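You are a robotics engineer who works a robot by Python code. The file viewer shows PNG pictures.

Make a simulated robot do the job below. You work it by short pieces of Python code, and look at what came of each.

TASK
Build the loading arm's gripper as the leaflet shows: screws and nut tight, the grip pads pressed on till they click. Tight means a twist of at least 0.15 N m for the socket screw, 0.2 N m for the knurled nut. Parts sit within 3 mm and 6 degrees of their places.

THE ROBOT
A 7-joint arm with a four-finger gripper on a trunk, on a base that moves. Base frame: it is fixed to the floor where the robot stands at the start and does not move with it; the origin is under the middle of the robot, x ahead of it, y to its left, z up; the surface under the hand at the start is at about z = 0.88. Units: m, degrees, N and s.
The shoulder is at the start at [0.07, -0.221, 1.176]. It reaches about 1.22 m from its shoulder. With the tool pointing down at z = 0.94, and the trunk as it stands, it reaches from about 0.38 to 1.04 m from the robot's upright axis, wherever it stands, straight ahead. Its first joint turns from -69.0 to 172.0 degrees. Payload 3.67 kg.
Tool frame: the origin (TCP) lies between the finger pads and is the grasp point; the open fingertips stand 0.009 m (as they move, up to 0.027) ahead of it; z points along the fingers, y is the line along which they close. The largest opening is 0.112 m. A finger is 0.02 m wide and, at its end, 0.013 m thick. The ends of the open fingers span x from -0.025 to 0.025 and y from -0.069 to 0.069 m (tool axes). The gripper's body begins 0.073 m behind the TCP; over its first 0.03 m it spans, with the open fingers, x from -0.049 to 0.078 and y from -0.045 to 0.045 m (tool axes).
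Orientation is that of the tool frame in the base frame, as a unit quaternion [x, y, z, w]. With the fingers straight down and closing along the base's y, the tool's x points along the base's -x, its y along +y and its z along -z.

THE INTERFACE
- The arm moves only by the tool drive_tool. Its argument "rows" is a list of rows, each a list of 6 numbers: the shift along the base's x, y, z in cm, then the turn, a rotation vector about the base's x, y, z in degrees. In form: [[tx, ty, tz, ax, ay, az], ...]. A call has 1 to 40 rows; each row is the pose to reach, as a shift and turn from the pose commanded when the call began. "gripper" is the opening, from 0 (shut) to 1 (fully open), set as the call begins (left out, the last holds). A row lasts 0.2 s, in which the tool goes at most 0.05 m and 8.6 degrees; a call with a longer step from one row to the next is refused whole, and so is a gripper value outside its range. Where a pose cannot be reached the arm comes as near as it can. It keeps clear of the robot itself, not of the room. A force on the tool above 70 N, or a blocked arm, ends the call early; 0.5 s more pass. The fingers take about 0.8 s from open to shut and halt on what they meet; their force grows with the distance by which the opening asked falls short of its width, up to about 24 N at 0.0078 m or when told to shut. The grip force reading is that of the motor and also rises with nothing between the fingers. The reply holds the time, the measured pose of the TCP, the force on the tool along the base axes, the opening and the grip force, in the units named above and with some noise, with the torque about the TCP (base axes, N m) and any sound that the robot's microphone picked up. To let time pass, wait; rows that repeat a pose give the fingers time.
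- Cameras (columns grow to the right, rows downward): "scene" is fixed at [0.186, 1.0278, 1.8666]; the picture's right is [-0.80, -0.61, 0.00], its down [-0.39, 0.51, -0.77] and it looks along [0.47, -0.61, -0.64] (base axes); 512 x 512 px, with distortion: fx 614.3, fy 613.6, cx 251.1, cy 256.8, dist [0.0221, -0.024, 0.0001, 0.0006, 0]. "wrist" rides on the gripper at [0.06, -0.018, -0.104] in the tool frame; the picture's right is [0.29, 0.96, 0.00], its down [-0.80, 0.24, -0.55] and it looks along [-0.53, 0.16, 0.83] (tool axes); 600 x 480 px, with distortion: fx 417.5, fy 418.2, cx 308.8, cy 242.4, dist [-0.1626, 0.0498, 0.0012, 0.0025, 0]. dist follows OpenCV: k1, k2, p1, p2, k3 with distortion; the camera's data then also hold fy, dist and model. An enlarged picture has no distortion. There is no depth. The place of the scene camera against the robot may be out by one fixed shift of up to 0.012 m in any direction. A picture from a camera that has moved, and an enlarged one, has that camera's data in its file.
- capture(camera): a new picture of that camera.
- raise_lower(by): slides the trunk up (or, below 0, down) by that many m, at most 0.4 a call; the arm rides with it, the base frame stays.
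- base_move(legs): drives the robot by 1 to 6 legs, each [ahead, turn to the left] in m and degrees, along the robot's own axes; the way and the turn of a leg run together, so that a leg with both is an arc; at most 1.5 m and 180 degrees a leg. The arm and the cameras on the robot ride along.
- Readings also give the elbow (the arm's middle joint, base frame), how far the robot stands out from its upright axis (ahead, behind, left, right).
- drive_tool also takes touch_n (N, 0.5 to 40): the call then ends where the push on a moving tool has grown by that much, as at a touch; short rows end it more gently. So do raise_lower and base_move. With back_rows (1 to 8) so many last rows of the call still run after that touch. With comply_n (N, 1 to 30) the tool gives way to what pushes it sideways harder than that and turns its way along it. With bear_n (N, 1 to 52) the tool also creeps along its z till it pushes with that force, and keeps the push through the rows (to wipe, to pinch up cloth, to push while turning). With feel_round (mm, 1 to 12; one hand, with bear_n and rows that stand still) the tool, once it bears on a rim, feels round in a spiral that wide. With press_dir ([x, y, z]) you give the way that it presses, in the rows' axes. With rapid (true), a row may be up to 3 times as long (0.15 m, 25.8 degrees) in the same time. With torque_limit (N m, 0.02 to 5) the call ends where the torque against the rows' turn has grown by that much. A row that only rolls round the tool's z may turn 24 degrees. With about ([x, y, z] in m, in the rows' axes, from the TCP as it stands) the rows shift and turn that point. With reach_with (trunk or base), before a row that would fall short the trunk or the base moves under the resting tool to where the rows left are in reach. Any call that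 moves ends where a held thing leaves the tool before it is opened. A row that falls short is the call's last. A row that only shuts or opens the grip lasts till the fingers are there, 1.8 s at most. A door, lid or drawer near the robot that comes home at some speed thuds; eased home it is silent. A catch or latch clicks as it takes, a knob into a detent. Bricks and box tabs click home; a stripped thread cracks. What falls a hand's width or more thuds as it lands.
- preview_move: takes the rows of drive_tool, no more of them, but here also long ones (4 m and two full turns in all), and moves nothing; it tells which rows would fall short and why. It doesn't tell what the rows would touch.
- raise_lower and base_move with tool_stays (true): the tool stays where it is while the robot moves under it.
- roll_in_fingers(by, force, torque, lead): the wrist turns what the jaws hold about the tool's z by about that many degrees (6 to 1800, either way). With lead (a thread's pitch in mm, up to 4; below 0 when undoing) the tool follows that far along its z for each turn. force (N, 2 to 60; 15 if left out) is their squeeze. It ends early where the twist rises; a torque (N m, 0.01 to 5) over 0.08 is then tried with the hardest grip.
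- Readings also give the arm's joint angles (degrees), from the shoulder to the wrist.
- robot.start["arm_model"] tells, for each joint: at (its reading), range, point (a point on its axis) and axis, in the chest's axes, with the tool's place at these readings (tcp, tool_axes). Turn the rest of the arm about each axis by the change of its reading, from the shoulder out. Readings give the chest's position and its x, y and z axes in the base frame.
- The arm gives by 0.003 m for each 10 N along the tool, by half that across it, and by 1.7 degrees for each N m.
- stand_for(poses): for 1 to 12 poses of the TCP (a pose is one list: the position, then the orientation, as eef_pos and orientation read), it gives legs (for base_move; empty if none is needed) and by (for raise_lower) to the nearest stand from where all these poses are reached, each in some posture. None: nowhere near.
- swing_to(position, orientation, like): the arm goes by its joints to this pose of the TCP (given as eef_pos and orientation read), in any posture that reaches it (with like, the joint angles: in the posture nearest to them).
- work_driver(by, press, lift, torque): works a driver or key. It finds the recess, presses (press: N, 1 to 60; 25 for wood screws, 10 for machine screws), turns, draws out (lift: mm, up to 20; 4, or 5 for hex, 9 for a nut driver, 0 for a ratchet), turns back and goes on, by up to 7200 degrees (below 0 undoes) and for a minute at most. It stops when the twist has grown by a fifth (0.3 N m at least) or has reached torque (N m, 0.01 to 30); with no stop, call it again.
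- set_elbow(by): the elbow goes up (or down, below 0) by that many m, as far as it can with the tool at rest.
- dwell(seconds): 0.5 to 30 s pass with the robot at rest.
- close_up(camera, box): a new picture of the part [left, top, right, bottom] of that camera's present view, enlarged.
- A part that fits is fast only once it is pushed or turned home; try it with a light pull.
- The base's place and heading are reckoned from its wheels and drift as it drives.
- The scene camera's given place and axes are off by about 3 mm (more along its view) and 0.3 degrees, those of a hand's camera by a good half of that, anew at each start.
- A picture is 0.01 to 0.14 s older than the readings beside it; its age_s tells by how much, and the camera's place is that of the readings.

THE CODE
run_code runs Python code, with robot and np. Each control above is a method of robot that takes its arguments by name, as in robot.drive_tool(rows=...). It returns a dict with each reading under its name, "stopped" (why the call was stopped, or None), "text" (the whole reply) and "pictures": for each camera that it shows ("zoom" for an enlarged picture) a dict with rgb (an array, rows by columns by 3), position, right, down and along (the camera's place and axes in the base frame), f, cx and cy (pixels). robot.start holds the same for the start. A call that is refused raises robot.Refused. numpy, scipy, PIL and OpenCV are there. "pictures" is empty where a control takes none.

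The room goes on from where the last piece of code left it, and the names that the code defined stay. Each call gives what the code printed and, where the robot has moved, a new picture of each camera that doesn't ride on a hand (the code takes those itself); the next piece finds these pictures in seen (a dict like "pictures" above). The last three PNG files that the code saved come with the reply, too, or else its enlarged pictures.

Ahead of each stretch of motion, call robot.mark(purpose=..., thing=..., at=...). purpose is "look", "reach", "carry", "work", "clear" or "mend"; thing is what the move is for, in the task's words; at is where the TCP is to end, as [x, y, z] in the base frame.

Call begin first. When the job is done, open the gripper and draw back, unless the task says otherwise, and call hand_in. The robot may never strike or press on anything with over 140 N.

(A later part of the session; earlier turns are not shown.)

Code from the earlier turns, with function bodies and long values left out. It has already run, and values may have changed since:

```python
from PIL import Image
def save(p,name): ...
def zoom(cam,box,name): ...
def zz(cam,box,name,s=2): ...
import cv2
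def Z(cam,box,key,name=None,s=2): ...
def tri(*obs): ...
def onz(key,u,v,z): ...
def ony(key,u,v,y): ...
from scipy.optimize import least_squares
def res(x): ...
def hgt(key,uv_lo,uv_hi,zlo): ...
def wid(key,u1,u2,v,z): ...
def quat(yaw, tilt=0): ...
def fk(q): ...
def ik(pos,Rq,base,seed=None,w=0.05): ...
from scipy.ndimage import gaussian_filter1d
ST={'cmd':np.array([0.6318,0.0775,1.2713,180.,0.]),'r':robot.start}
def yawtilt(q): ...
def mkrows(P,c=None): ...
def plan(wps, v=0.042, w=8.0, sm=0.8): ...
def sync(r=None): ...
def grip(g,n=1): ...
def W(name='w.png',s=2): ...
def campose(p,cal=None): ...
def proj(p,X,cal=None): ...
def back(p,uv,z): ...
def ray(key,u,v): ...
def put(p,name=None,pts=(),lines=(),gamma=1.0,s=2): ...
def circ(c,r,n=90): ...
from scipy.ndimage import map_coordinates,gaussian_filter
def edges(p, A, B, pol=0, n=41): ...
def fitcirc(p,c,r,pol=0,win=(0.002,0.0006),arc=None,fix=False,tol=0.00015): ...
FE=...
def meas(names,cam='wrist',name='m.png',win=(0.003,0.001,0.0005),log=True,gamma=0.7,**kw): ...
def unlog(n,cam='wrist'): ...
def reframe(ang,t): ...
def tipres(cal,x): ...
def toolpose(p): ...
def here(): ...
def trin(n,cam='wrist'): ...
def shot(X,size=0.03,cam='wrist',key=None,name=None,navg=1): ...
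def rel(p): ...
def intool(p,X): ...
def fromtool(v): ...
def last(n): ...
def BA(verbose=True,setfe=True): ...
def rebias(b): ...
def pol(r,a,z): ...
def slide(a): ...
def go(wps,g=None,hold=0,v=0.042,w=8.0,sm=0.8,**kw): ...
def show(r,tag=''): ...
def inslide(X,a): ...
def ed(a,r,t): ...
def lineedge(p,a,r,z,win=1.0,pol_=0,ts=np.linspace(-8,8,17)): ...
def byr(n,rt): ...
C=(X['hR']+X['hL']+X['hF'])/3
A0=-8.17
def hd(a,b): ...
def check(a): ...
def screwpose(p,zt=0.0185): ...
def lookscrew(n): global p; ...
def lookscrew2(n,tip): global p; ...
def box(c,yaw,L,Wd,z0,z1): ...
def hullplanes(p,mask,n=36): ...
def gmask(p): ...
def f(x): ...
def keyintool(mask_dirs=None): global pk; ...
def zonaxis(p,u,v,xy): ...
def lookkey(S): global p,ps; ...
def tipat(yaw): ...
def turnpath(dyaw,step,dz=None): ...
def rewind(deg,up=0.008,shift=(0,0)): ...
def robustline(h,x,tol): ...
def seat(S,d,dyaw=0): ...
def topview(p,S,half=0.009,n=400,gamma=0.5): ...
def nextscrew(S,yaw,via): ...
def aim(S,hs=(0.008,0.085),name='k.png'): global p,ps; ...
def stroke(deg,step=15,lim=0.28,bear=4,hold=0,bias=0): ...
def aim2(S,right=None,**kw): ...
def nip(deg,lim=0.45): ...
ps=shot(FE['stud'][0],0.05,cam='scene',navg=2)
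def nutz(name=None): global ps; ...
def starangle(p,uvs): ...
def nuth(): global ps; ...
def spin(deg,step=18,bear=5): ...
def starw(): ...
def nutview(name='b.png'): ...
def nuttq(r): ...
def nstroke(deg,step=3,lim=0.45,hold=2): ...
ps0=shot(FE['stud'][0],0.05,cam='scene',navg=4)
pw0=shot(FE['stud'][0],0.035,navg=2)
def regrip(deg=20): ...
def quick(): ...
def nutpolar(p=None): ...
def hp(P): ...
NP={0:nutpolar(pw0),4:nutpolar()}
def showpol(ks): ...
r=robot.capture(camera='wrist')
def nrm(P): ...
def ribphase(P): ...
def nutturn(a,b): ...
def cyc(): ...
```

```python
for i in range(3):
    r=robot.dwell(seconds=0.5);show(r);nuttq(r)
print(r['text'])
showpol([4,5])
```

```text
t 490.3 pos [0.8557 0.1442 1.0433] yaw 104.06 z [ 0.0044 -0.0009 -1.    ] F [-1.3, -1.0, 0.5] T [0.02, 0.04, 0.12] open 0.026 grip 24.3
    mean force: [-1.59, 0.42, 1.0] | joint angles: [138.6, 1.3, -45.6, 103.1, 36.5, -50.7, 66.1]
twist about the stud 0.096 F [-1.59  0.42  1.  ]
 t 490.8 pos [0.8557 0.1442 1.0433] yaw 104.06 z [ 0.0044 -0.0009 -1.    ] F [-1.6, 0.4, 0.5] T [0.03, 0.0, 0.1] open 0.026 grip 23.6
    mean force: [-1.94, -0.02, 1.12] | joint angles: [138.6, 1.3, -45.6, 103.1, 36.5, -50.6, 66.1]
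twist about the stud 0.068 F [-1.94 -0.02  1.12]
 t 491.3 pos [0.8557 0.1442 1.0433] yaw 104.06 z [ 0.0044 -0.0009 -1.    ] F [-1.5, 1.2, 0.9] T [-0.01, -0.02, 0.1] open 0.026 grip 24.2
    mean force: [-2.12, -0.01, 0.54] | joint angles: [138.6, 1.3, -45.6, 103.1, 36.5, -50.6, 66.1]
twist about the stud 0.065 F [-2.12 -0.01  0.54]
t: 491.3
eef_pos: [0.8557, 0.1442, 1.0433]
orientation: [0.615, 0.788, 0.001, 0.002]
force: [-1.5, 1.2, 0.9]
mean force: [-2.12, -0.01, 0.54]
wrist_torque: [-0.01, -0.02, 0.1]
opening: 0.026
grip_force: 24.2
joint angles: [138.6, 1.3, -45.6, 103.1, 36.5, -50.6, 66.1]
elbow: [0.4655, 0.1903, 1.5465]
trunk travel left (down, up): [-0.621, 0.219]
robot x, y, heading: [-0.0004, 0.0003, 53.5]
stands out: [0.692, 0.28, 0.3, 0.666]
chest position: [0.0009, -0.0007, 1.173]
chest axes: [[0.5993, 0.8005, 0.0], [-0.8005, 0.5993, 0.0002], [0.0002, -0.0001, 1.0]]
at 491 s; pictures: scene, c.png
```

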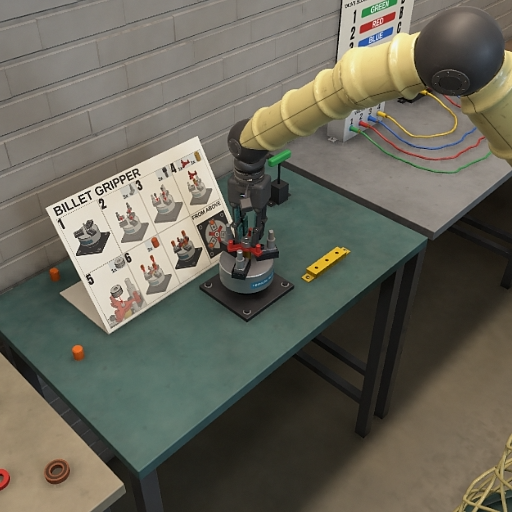

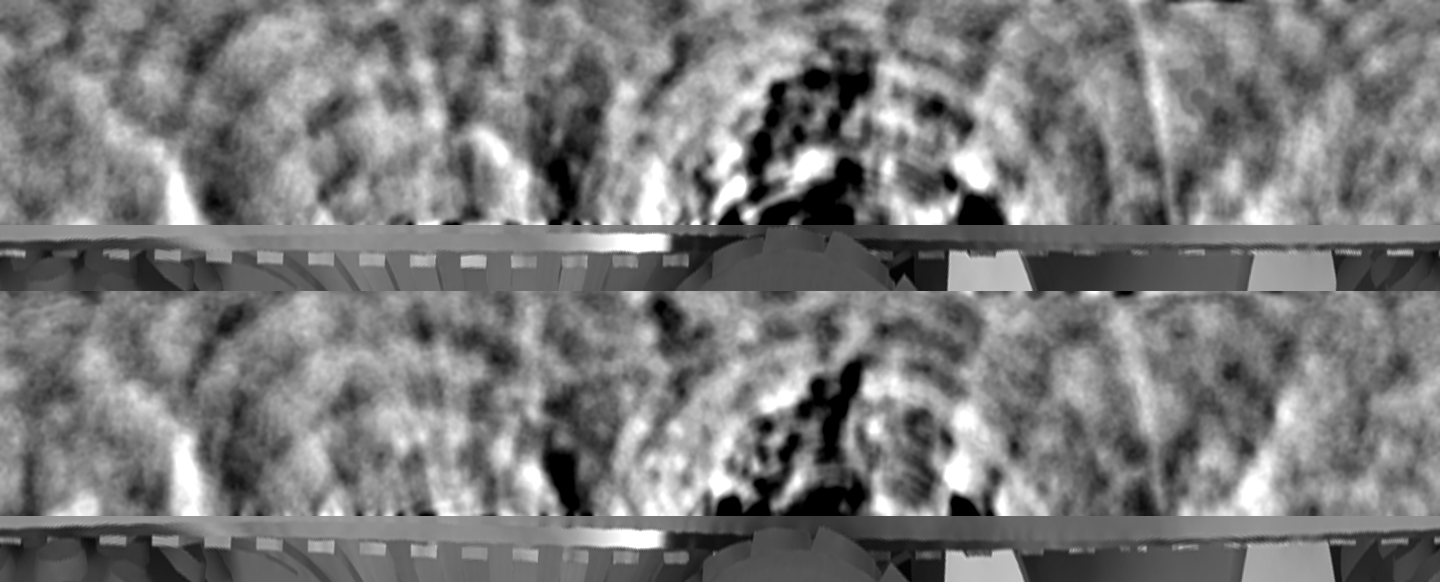

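```python
def nutpolar(p=None):
    if p is None: p=shot(FE['stud'][0],0.035,navg=6)
    c2,r2,uv,fr=fitcirc(p,FE['stud'][0]+[-0.0013,-0.0017,0],0.003,-1,(0.002,0.0008,0.0004));c3=np.r_[c2[:2],1.0272]
    a=np.radians(np.arange(0,360,0.25));rs=np.arange(0.0055,0.0142,0.00003)
    X=np.stack([c3[0]+rs[:,None]*np.cos(a),c3[1]+rs[:,None]*np.sin(a),np.full((len(rs),len(a)),c3[2])],-1).reshape(-1,3);uv=proj(p,X)
    g=p['rgb'].astype(float).mean(-1);return map_coordinates(g,[uv[:,1],uv[:,0]],order=1).reshape(len(rs),len(a))
def ribphase(P):
    v=P[255:282,200:600].mean(0);v=v-gaussian_filter1d(v,40);a=np.radians(np.arange(200,600)*0.25);return np.degrees(np.angle((v*np.hanning(400)*np.exp(28j*a)).sum()))/28
def track():
    k=ST['k']=ST['k']+1;NP[k]=nutpolar();nutturn(k-1,k)
NP[5]=nutpolar()
regrip(19);o=quick();track()
if abs(o['stud'][1])<1.4 and abs(o['q2'][1]-o['stud'][1])<7.7:
    grip(0.0,1);track();r=nstroke(9,step=1.5,lim=0.30,hold=0);quick();track()
showpol([5,6,8])
```

```text
{'stud': array([18.4,  0.6, 21.1]), 'q2': array([-17.9,  -6.6,  15.3])}
clockwise by [(295.0, np.float64(-0.057)), (163.25, np.float64(0.051)), (208.75, np.float64(0.051)), (90.75, np.float64(-0.047))] ribs mod 12.857: 12.2
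grip t 494.1 pos [0.8622 0.1455 1.0443] yaw 122.51 z [ 0.  0. -1.] F [2.7, 1.5, 0.2] T [-0.06, 0.02, -0.07] open 0.0255 grip 23.4
    mean force: [0.24, 0.77, -0.13] | joint angles: [140.9, 4.4, -42.4, 102.3, 30.4, -48.8, 52.3] | joints allow a turn about the tool's z of: [140.0, -300.0]
clockwise by [(5.25, np.float64(0.105)), (353.0, np.float64(0.075)), (212.25, np.float64(-0.054)), (359.5, np.float64(-0.046))] ribs mod 12.857: 0.1
nstroke t 495.9 pos [0.8604 0.1455 1.0432] yaw 118.15 z [-0.0045  0.0003 -1.    ] F [-2.7, 0.0, 1.4] T [0.04, 0.04, -0.03] open 0.0252 grip 23.6
    joint angles: [140.4, 3.8, -43.1, 102.3, 31.8, -49.3, 55.5] | joints allow a turn about the tool's z of: [140.0, -300.0] | stopped in row 5: the torque grew by the amount asked; the commanded pose is now the measured one
twist about the stud -0.070 F [-2.7  0.   1.4]
{'stud': array([17.2,  0.3, 21.1]), 'q2': array([-19.9,  -4.2,  15.3])}
clockwise by [(253.5, np.float64(0.056)), (182.0, np.float64(0.055)), (315.25, np.float64(-0.052)), (247.25, np.float64(-0.051))] ribs mod 12.857: 0.5
at 496 s; pictures: scene, c.png
```

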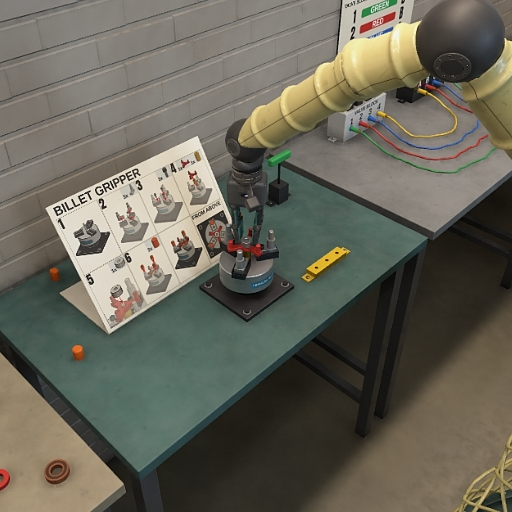

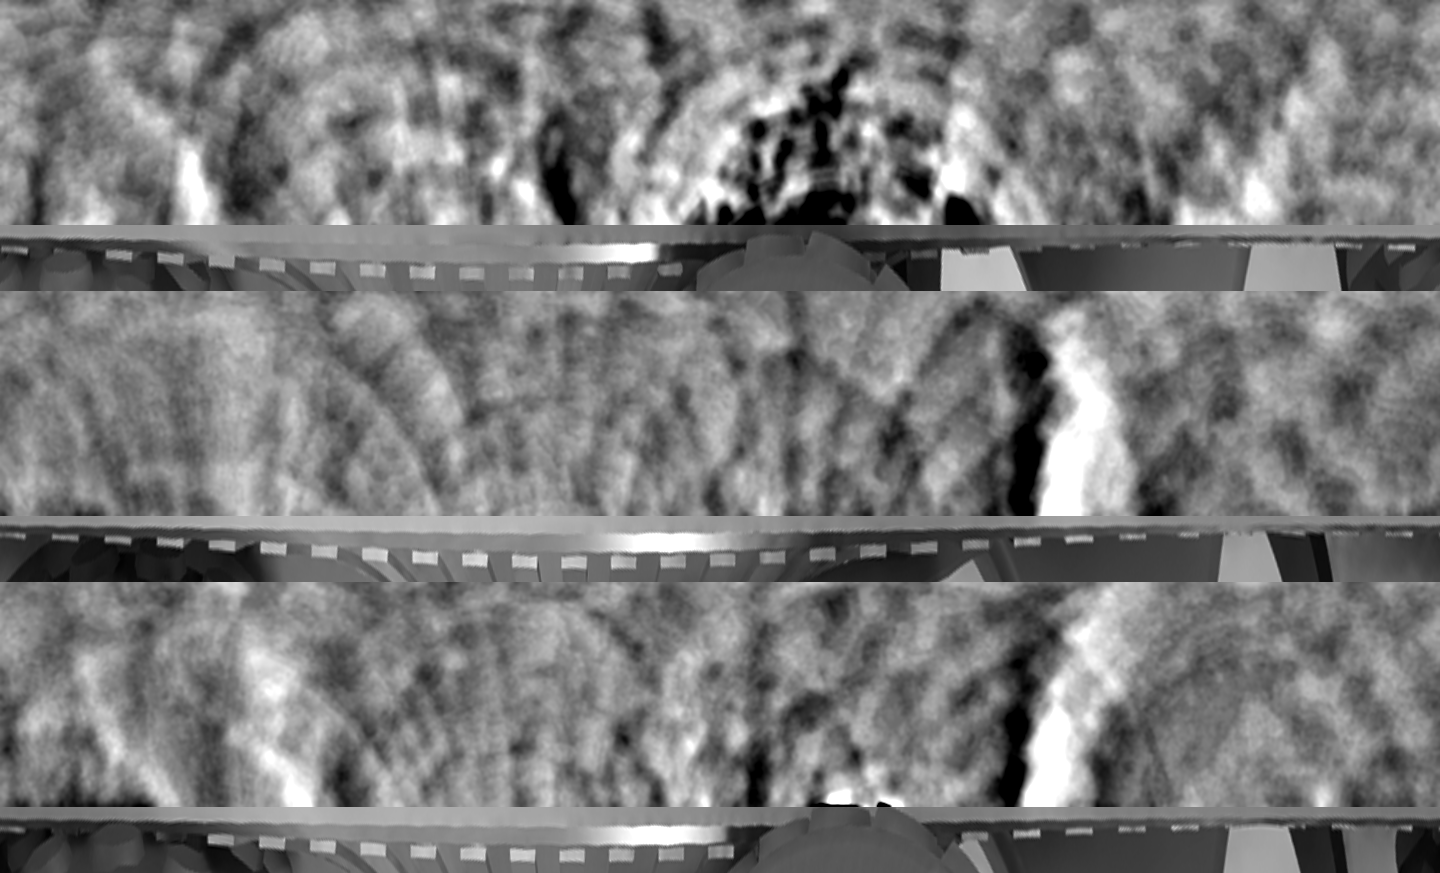

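```python
r=nstroke(5,step=0.8,lim=0.7,hold=0);quick();track()
r=nstroke(4,step=0.8,lim=0.7,hold=0);quick();track()
```

```text
nstroke t 498.7 pos [0.8591 0.1456 1.0424] yaw 113.99 z [ 0.0006 -0.0028 -1.    ] F [-0.1, -0.7, 2.3] T [0.04, -0.11, 0.21] open 0.0256 grip 23.9
    joint angles: [139.9, 3.0, -43.9, 102.6, 33.1, -49.6, 58.8] | joints allow a turn about the tool's z of: [140.0, -310.0]
twist about the stud 0.204 F [-0.1 -0.7  2.3]
{'stud': array([17.4,  0.3, 21.1]), 'q2': array([-19.9,  -1.7,  15.3])}
clockwise by [(295.25, np.float64(-0.06)), (303.5, np.float64(0.058)), (190.5, np.float64(-0.045)), (347.75, np.float64(0.042))] ribs mod 12.857: 1.4
nstroke t 500.0 pos [0.8583 0.1455 1.0425] yaw 110.20 z [ 0.0021 -0.0039 -1.    ] F [-1.2, -1.1, 0.0] T [-0.05, -0.03, 0.28] open 0.0261 grip 23.7
    joint angles: [139.5, 2.3, -44.4, 102.9, 34.2, -49.9, 61.7] | joints allow a turn about the tool's z of: [130.0, -310.0]
twist about the stud 0.255 F [-1.2 -1.1  0. ]
{'stud': array([16.7,  0.3, 21. ]), 'q2': array([-20.7,   0.6,  15.4])}
clockwise by [(340.0, np.float64(0.066)), (245.0, np.float64(-0.059)), (22.0, np.float64(0.059)), (345.5, np.float64(0.054))] ribs mod 12.857: 0.4
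at 500 s; pictures: scene, 1434_zoom.png, 1435_zoom.png, 1436_zoom.png
```

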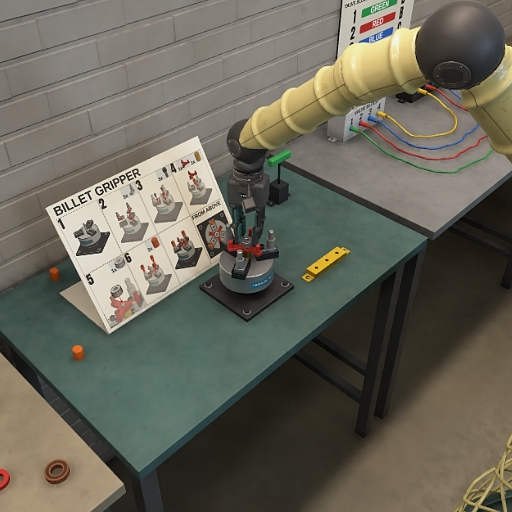

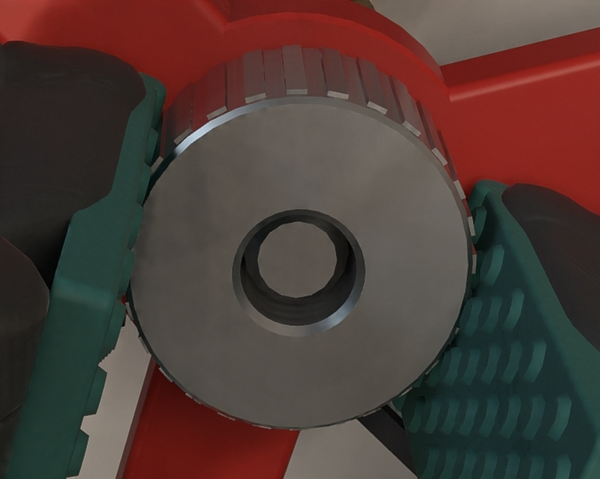

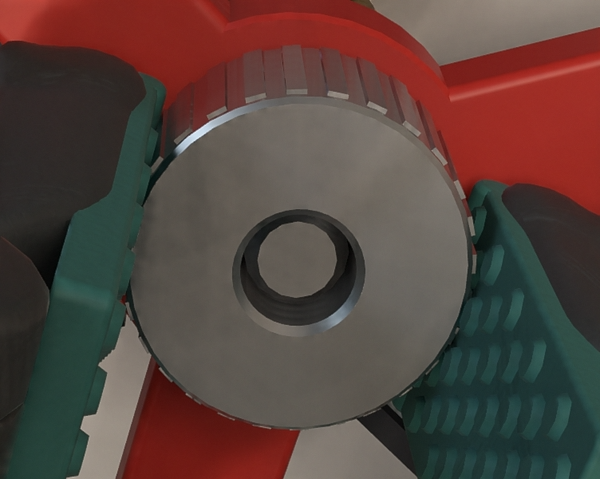

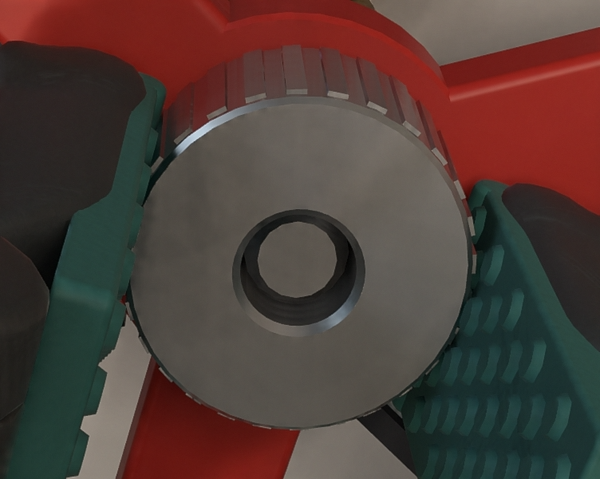

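```python
r=nstroke(4,step=0.8,lim=0.7,hold=0);quick();track()
r=nstroke(4,step=0.8,lim=0.7,hold=0);quick();track();print(ST['cmd']);nuth();put(ps,'a.png')
```

```text
nstroke t 501.4 pos [0.8565 0.144  1.0423] yaw 105.85 z [-0.0044  0.0008 -1.    ] F [-2.1, 0.2, -0.5] T [0.01, 0.06, 0.23] open 0.0261 grip 24.4
    joint angles: [139.0, 2.0, -45.1, 102.9, 35.5, -50.6, 65.0] | joints allow a turn about the tool's z of: [130.0, -310.0]
twist about the stud 0.197 F [-2.1  0.2 -0.5]
{'stud': array([17.1,  0.2, 21.1]), 'q2': array([-20.2,   3.1,  15.3])}
clockwise by [(67.0, np.float64(-0.07)), (54.25, np.float64(0.062)), (73.25, np.float64(0.054)), (289.75, np.float64(0.044))] ribs mod 12.857: 0.5
nstroke t 502.8 pos [0.8568 0.1441 1.0425] yaw 102.02 z [-0.0044  0.001  -1.    ] F [-2.4, 1.4, 0.1] T [-0.01, 0.01, 0.22] open 0.0261 grip 23.8
    joint angles: [138.5, 1.4, -45.8, 103.0, 36.6, -51.1, 67.9] | joints allow a turn about the tool's z of: [120.0, -320.0]
twist about the stud 0.185 F [-2.4  1.4  0.1]
{'stud': array([17.7,  0.2, 21.1]), 'q2': array([-19.2,   5.5,  15.3])}
clockwise by [(59.25, np.float64(-0.067)), (1.25, np.float64(-0.065)), (255.75, np.float64(-0.055)), (51.5, np.float64(0.053))] ribs mod 12.857: 0.1
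[  0.854    0.1432   1.045  101.1513   0.    ]
nut bottom over star 0.55 mm
at 503 s; pictures: scene, a.png
```

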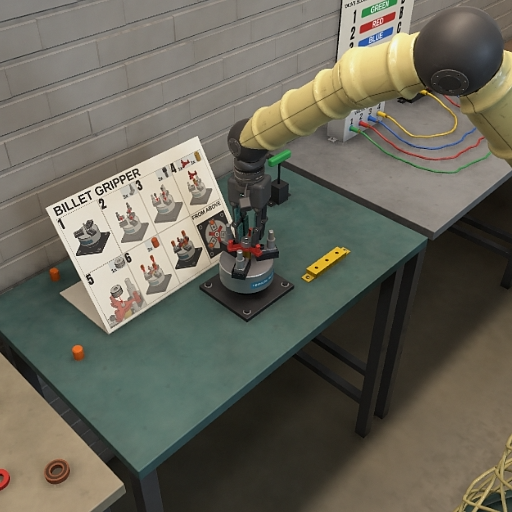

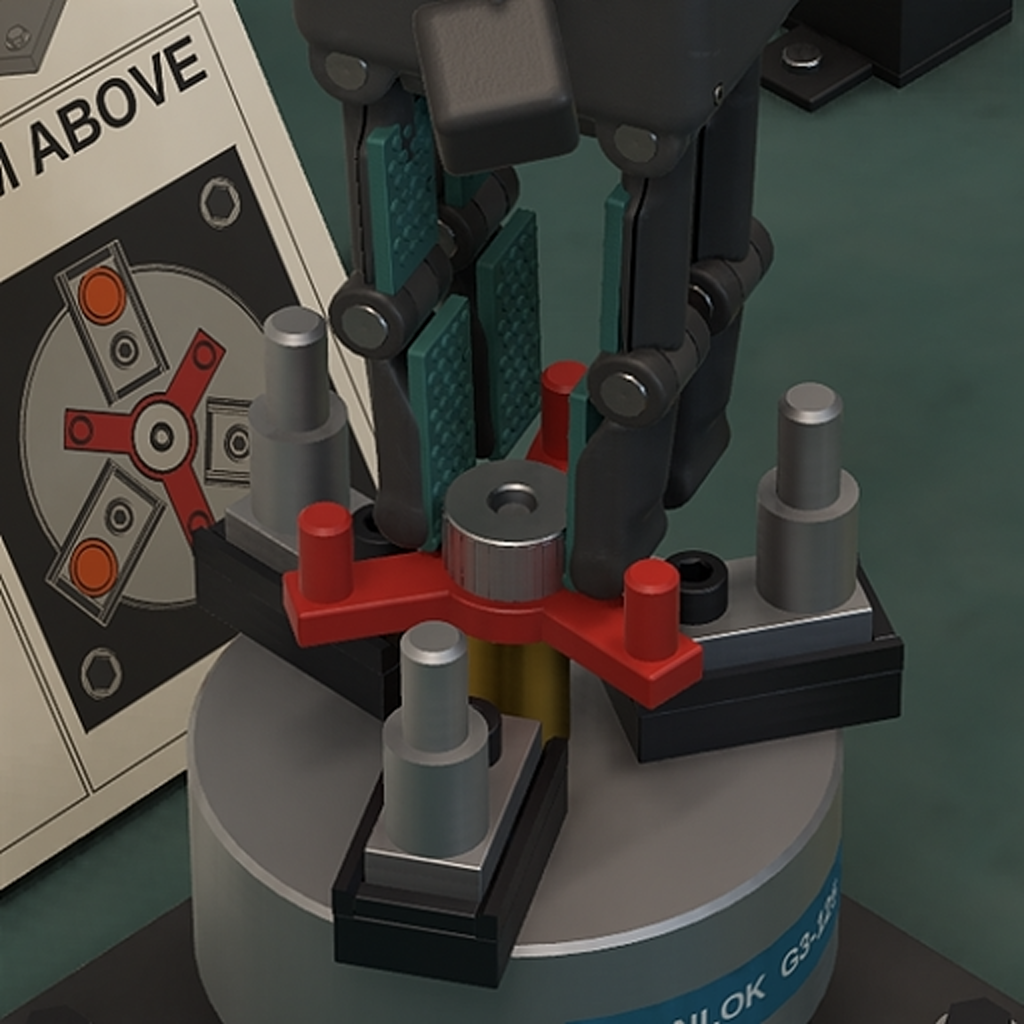

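```python
NP[0]=nutpolar(pw0)
print([(k,round((ribphase(NP[0])-ribphase(NP[k]))%12.857,2)) for k in sorted(NP)])
ps1=shot(FE['stud'][0],0.05,cam='scene',navg=8)
def shiftin(pa,pb,X,h,w=None):
    w=w or h;u=proj(pa,X)[0].round().astype(int);A,B=[gaussian_filter(p['rgb'].astype(float),(0.8,0.8,0)) for p in (pa,pb)]
    sl=(slice(u[1]-h,u[1]+h+1),slice(u[0]-w,u[0]+w+1));yy,xx=np.mgrid[sl]
    def f(x): return np.concatenate([(map_coordinates(B[...,c],[yy+x[1],xx+x[0]],order=3)*x[2]+x[3]-A[sl][...,c]).ravel() for c in range(3)])
    s=least_squares(f,[0,0,1,0],loss='soft_l1',f_scale=2);return np.round(s.x[:2],3)
for n,X,h,w in [('hole',[C[0],C[1],1.0272],11,16),('front rim',pol(0.013,135,1.0268),5,12),('back rim',pol(0.013,320,1.027),4,8),('front bottom',pol(0.013,135,1.0133),4,12),('tL',FE['tL'][0],10,14),('tR',FE['tR'][0],10,14),('q0',FE['q0'][0],10,14),('hub edge',pol(0.015,115,1.0133),3,10),('hub bottom',pol(0.015,135,1.0053),4,8)]:
    print(n,shiftin(ps0,ps1,np.array(X),h,w))
print('px per mm down',proj(ps0,np.array([C[0],C[1],1.0262]))-proj(ps0,np.array([C[0],C[1],1.0272])))
im=np.hstack([cv2.resize(p['rgb'][200:340,190:330],None,fx=5,fy=5,interpolation=cv2.INTER_CUBIC) for p in (ps0,ps1)]);Image.fromarray(im).save('c.png')
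```

```text
[(0, np.float64(0.0)), (4, np.float64(1.17)), (5, np.float64(0.74)), (6, np.float64(0.12)), (7, np.float64(0.21)), (8, np.float64(0.72)), (9, np.float64(2.09)), (10, np.float64(2.5)), (11, np.float64(2.98)), (12, np.float64(3.08))]
hole [0.461 0.151]
front rim [0.232 0.164]
back rim [-16.429   6.256]
front bottom [-1.048  0.182]
tL [-0.011 -0.038]
tR [ 0.179 -0.074]
q0 [-1.195 -3.095]
hub edge [-0.137  0.106]
hub bottom [0.044 0.154]
px per mm down [[0.0099 2.1372]]
at 503 s; pictures: c.png
```

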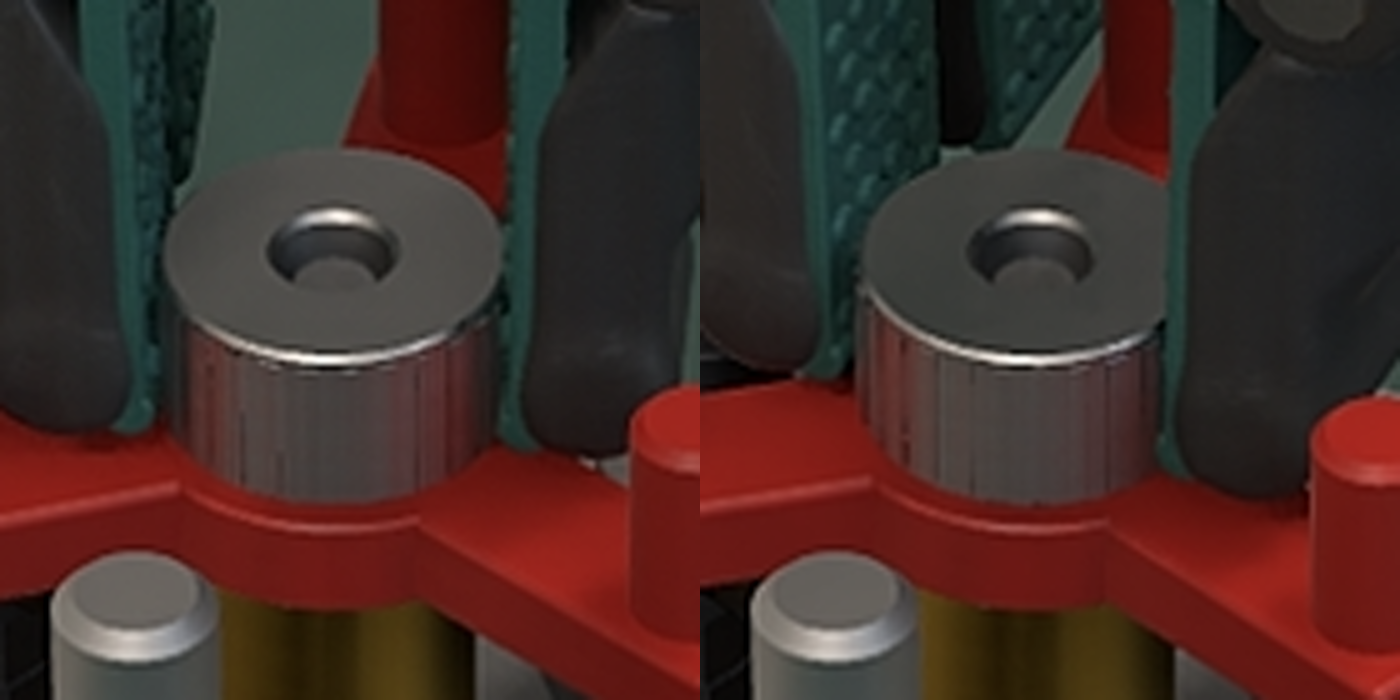

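```python
def starscene(tag=''):
    global psl
    psl=shot(FE['stud'][0],0.05,cam='scene',navg=6)
    print(tag,'t',ST['r']['t'],{n:shiftin(ps1,psl,np.array(X),h,w) for n,X,h,w in [('hole',[C[0],C[1],1.0272],11,16),('tL',FE['tL'][0],10,14),('q0',pol(0.036,A0+60-1.6,1.0297),10,14),('q1',pol(0.036,A0+180-1.6,1.0297),10,14),('arm1',pol(0.043,A0+180-1.6,1.0093),14,14)]})
c=ST['cmd'].copy();robot.mark(purpose='clear',thing='knurled nut',at=[float(c[0]),float(c[1]),1.075])
r=grip(0.0305,3);quick();track();starscene()
go([[c[0],c[1],1.075,c[3],0,0.012]],sm=0.5,hold=2);here();starscene();quick();track();put(psl,'a.png')
```

```text
grip t 503.8 pos [0.8567 0.1439 1.0427] yaw 101.28 z [-0.0056 -0.0006 -1.    ] F [-0.1, 0.3, 0.3] T [-0.01, 0.01, 0.01] open 0.0302 grip 0.1
    mean force: [-1.03, 0.35, -0.55] | joint angles: [138.5, 1.3, -45.9, 103.0, 36.8, -51.2, 68.4] | joints allow a turn about the tool's z of: [120.0, -320.0]
{'stud': array([17.9,  0.1, 21.1]), 'q2': array([-18.8,   5.8,  15.3])}
clockwise by [(357.5, np.float64(0.092)), (4.0, np.float64(0.076)), (51.75, np.float64(-0.061)), (74.0, np.float64(0.046))] ribs mod 12.857: 12.7
 t 503.8 {'hole': array([ 0.039, -0.01 ]), 'tL': array([0.005, 0.   ]), 'q0': array([ 0.029, -0.011]), 'q1': array([-0.057,  0.063]), 'arm1': array([-0.031,  0.015])}
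 t 505.3 pos [0.8571 0.142  1.0715] yaw 101.28 z [-0.0056 -0.0006 -1.    ] F [0.6, 0.4, -0.7] T [0.0, -0.01, 0.0] open 0.0302 grip 0.1
    mean force: [0.17, 0.22, 0.02] | joint angles: [139.9, 0.4, -47.1, 102.1, 35.5, -53.9, 69.3] | joints allow a turn about the tool's z of: [120.0, -320.0]
  here [ 858.34  142.87 1072.32] yaw 101.23 z [-0.0048  0.0007 -1.    ] minus cmd [ 4.37 -0.31 -2.68] age 0.019
 t 505.3 {'hole': array([-0.159,  0.021]), 'tL': array([0.06 , 0.019]), 'q0': array([ 0.057, -0.059]), 'q1': array([-0.004,  0.032]), 'arm1': array([-0.034,  0.009])}
{'stud': array([17.9, -1.2, 51.1]), 'q2': array([-18.1,   4.3,  45.3])}
clockwise by [(57.0, np.float64(-0.075)), (114.5, np.float64(-0.068)), (357.25, np.float64(-0.068)), (233.5, np.float64(-0.061))] ribs mod 12.857: 0.5
at 505 s; pictures: scene, a.png
```

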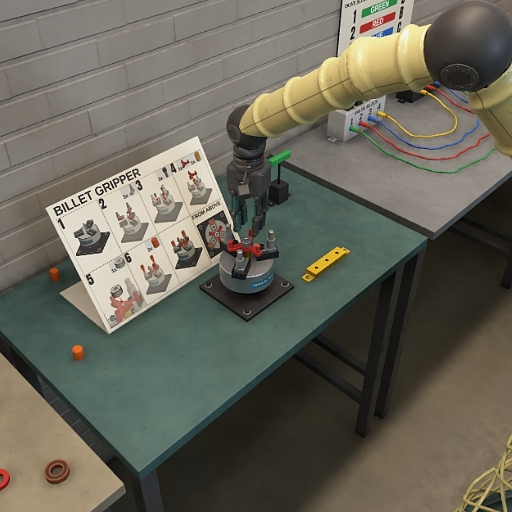

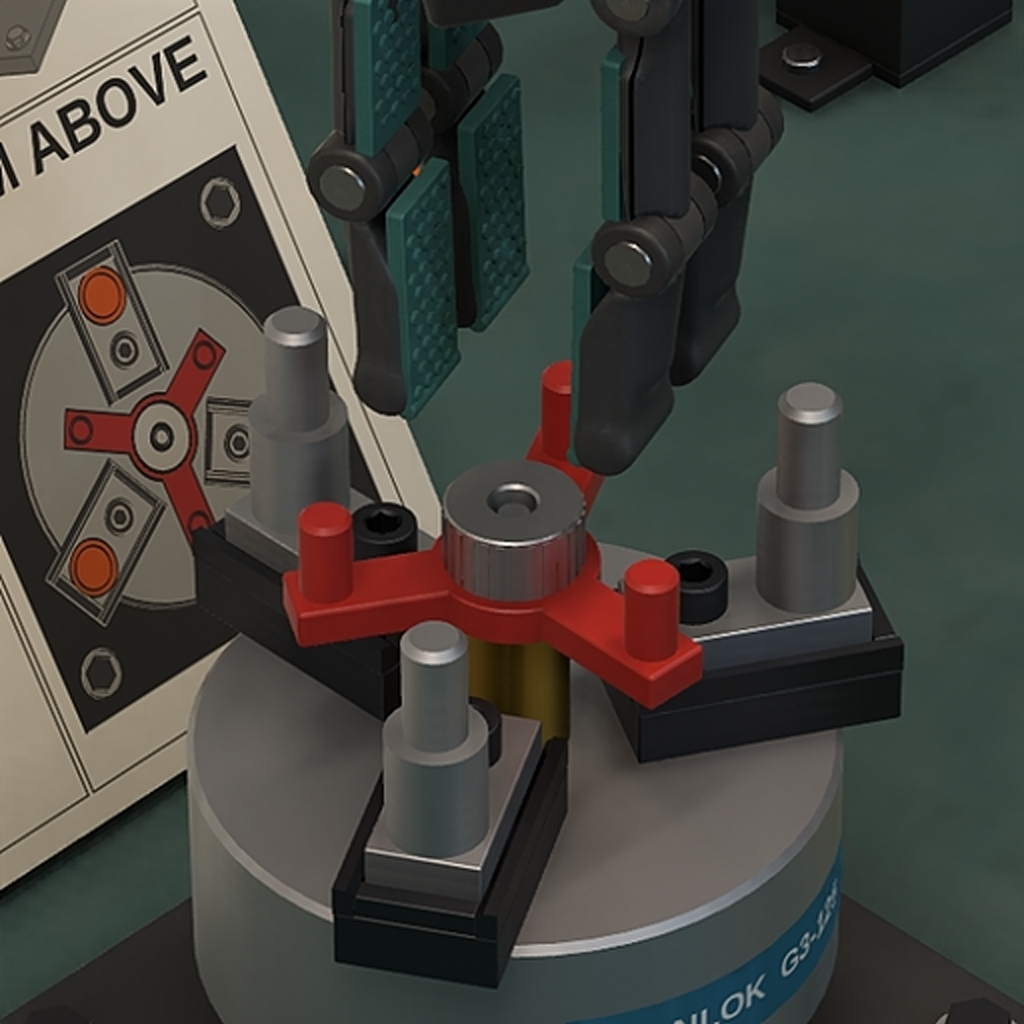

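```python
KT=np.array([0,0,0.0225])
for k in range(3): FE['q%d'%k][0]=pol(0.036,A0+60+120*k-1.6,1.0297)
robot.mark(purpose='reach',thing='knurled nut',at=[float(C[0]),float(C[1]),1.054])
go([[C[0]-0.0015,C[1]-0.002,1.071,118,0,0.01],[C[0]-0.0015,C[1]-0.0015,1.061,121,0,0.006]],g=0.013,hold=2,sm=0.5)
here();meas(['stud','q0','q1','tL'],name='b.png');W('w.png')
for n in ['stud','q0','q1','tL']: unlog(n)
starscene();put(psl,'a.png')
```

```text
t 507.1 pos [0.8533 0.1616 1.0584] yaw 120.92 z [-0.0035  0.002  -1.    ] F [-0.6, -0.4, -0.6] T [0.01, 0.02, 0.0] open 0.0131 grip 0.0
    mean force: [-0.47, 0.11, 0.43] | joint angles: [141.8, 2.6, -42.1, 102.3, 30.5, -50.4, 55.2] | joints allow a turn about the tool's z of: [140.0, -300.0]
  here [ 853.15  160.75 1060.68] yaw 120.99 z [-0.0024  0.0002 -1.    ] minus cmd [ 2.54  0.92 -0.32] age 0.04
stud [ 850.11  159.06 1023.91] d [-2.15 -2.27] r 3.06 in 0.59
q0 [ 872.7   186.74 1029.7 ] d [-2.44 -2.26] r 4.63 in 0.40
q1 [ 814.52  164.54 1029.7 ] d [-2.12 -2.9 ] r 4.04 in 0.98
tL [ 828.64  212.12 1039.  ] d [-2.27 -2.12] r 4.54 in 1.00
 t 507.1 {'hole': array([-0.448, -0.318]), 'tL': array([0.037, 0.006]), 'q0': array([-0.349,  0.009]), 'q1': array([0.125, 0.086]), 'arm1': array([-0.007,  0.051])}
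at 507 s; pictures: scene, b.png, w.png, a.png
```

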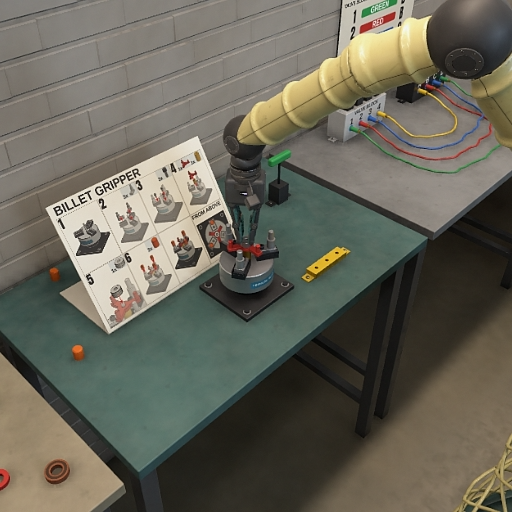

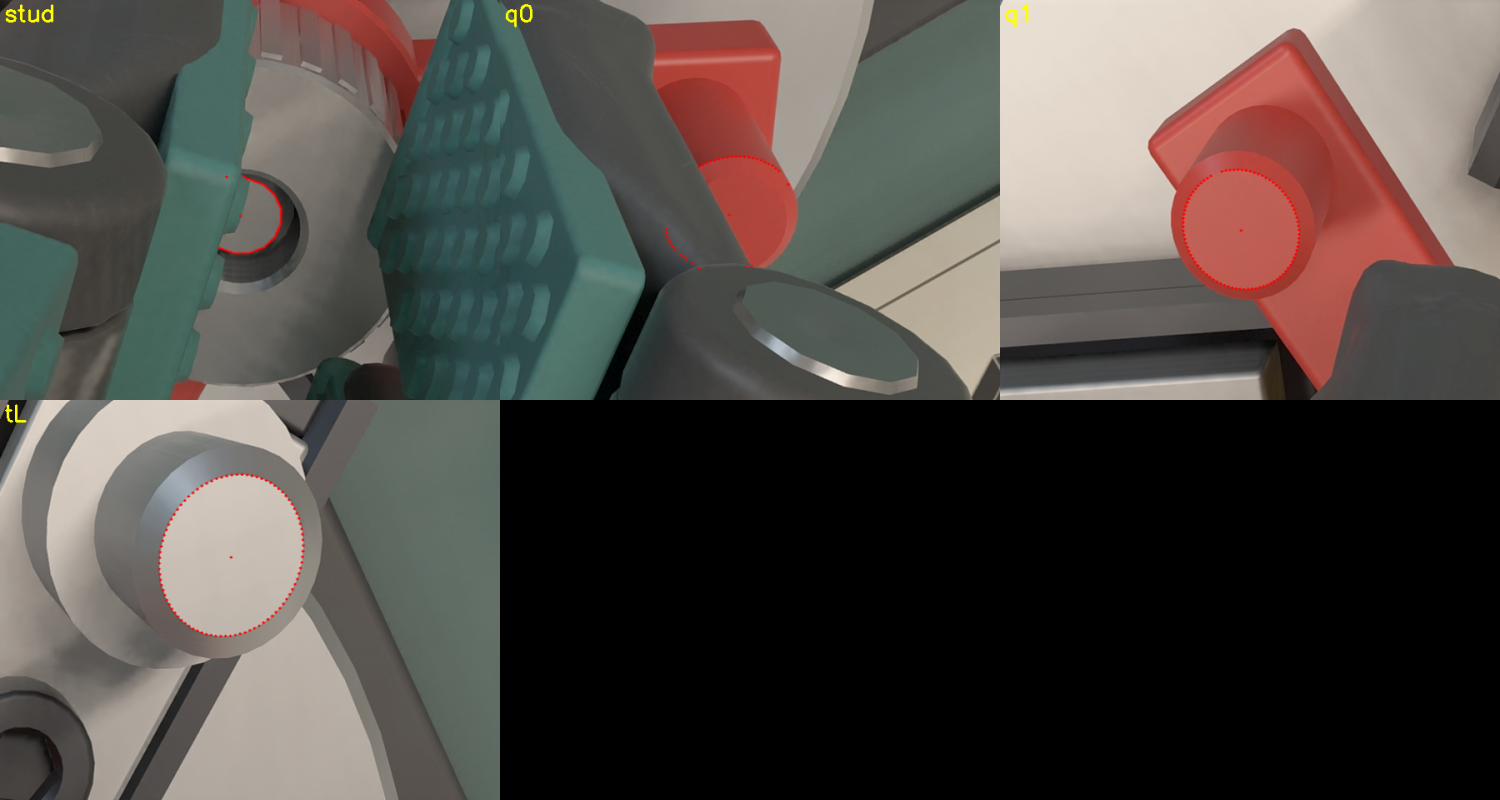

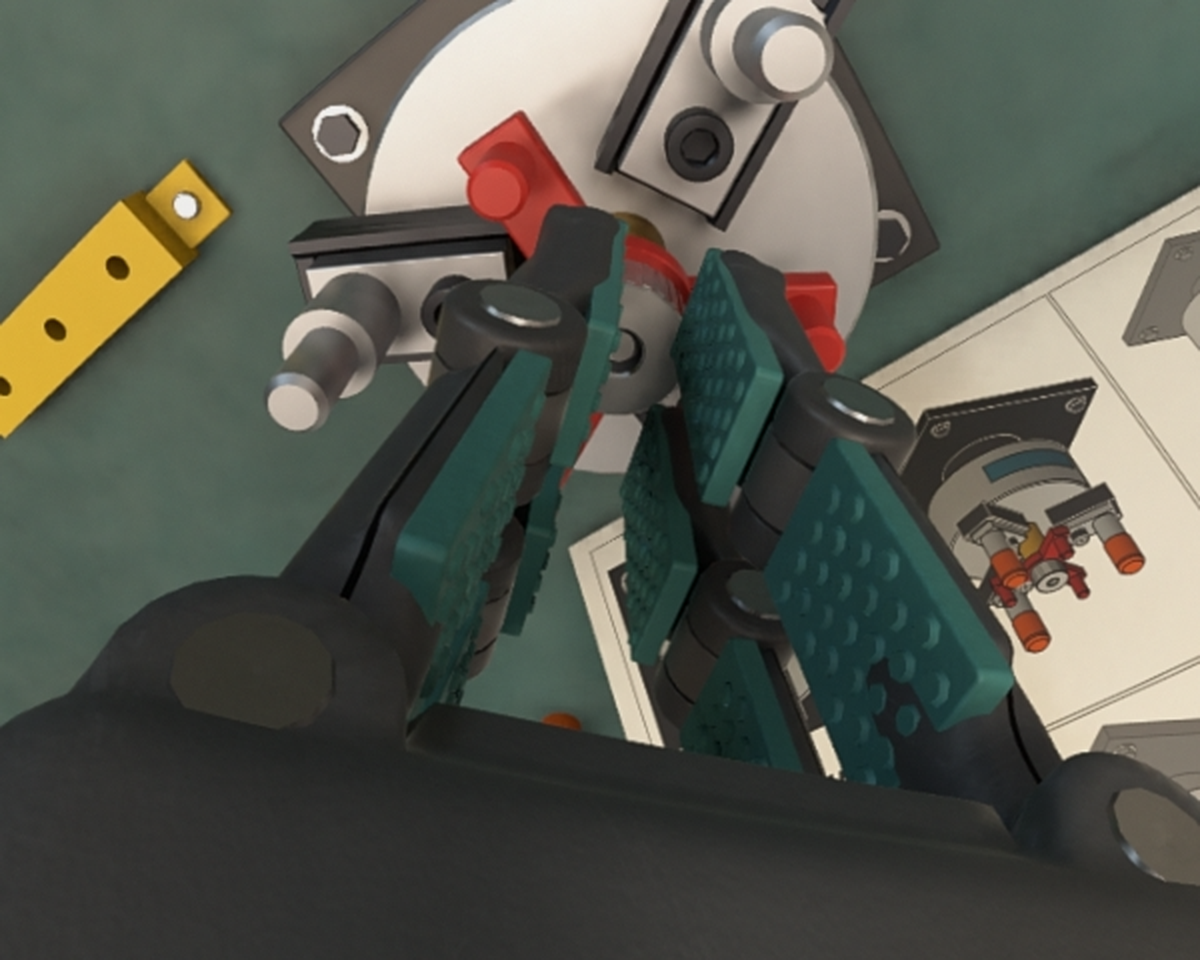

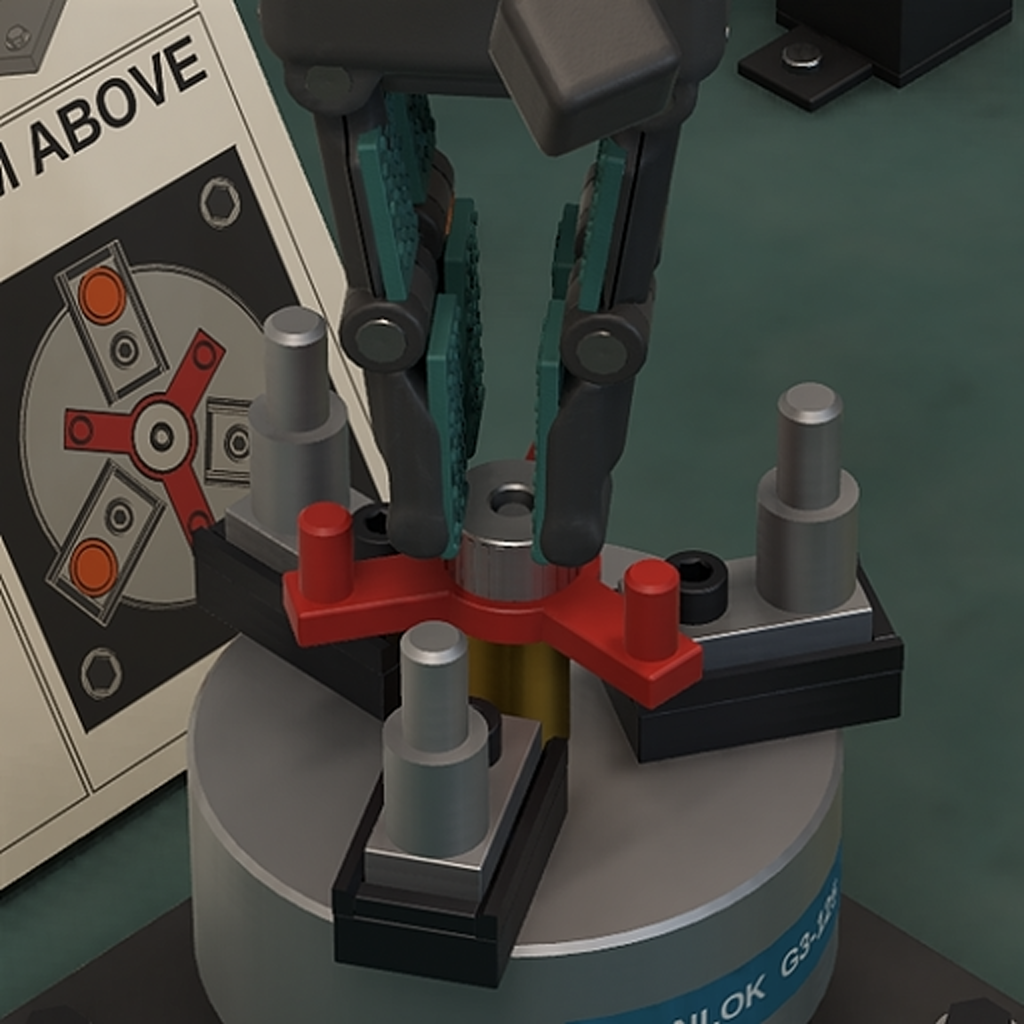

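```python
robot.mark(purpose='work',thing='knurled nut',at=[float(C[0]),float(C[1]),1.054])
c=ST['cmd'].copy();x,y=c[0]-0.0005,c[1]-0.0007
r=go([[x,y,1.058,c[3],0,0.003],[x,y,1.046,c[3],0,0.002]],sm=0.2,hold=2,touch_n=35)
def studtool():
    c,rr,po=FE['stud'];p=shot(c,size=0.035,navg=3);c2,r2,uv,fr=fitcirc(p,c+[-0.0018,-0.002,0],0.00303,po,(0.002,0.0008,0.0004),fix=True);print('stud in tool',np.round(intool(p,c2)*1e3,1),fr);put(p,'b.png',pts=uv);return p
pA=studtool();starscene();put(psl,'a.png')
```

```text
t 509.2 pos [0.8525 0.1597 1.0538] yaw 121.08 z [ 0.0047  0.0042 -1.    ] F [0.4, -0.4, 23.2] T [-0.03, 0.0, -0.04] open 0.0131 grip 0.5
    mean force: [-0.51, -1.64, 23.04] | joint angles: [141.5, 2.9, -41.9, 102.5, 30.6, -49.5, 55.0] | joints allow a turn about the tool's z of: [140.0, -300.0]
stud in tool [ 2.  -0.4 22.1] 0.35555555555555557
 t 509.2 {'hole': array([-0.028, -0.444]), 'tL': array([ 0.005, -0.005]), 'q0': array([-0.231,  0.014]), 'q1': array([0.188, 0.124]), 'arm1': array([0.005, 0.066])}
at 509 s; pictures: scene, b.png, a.png
```

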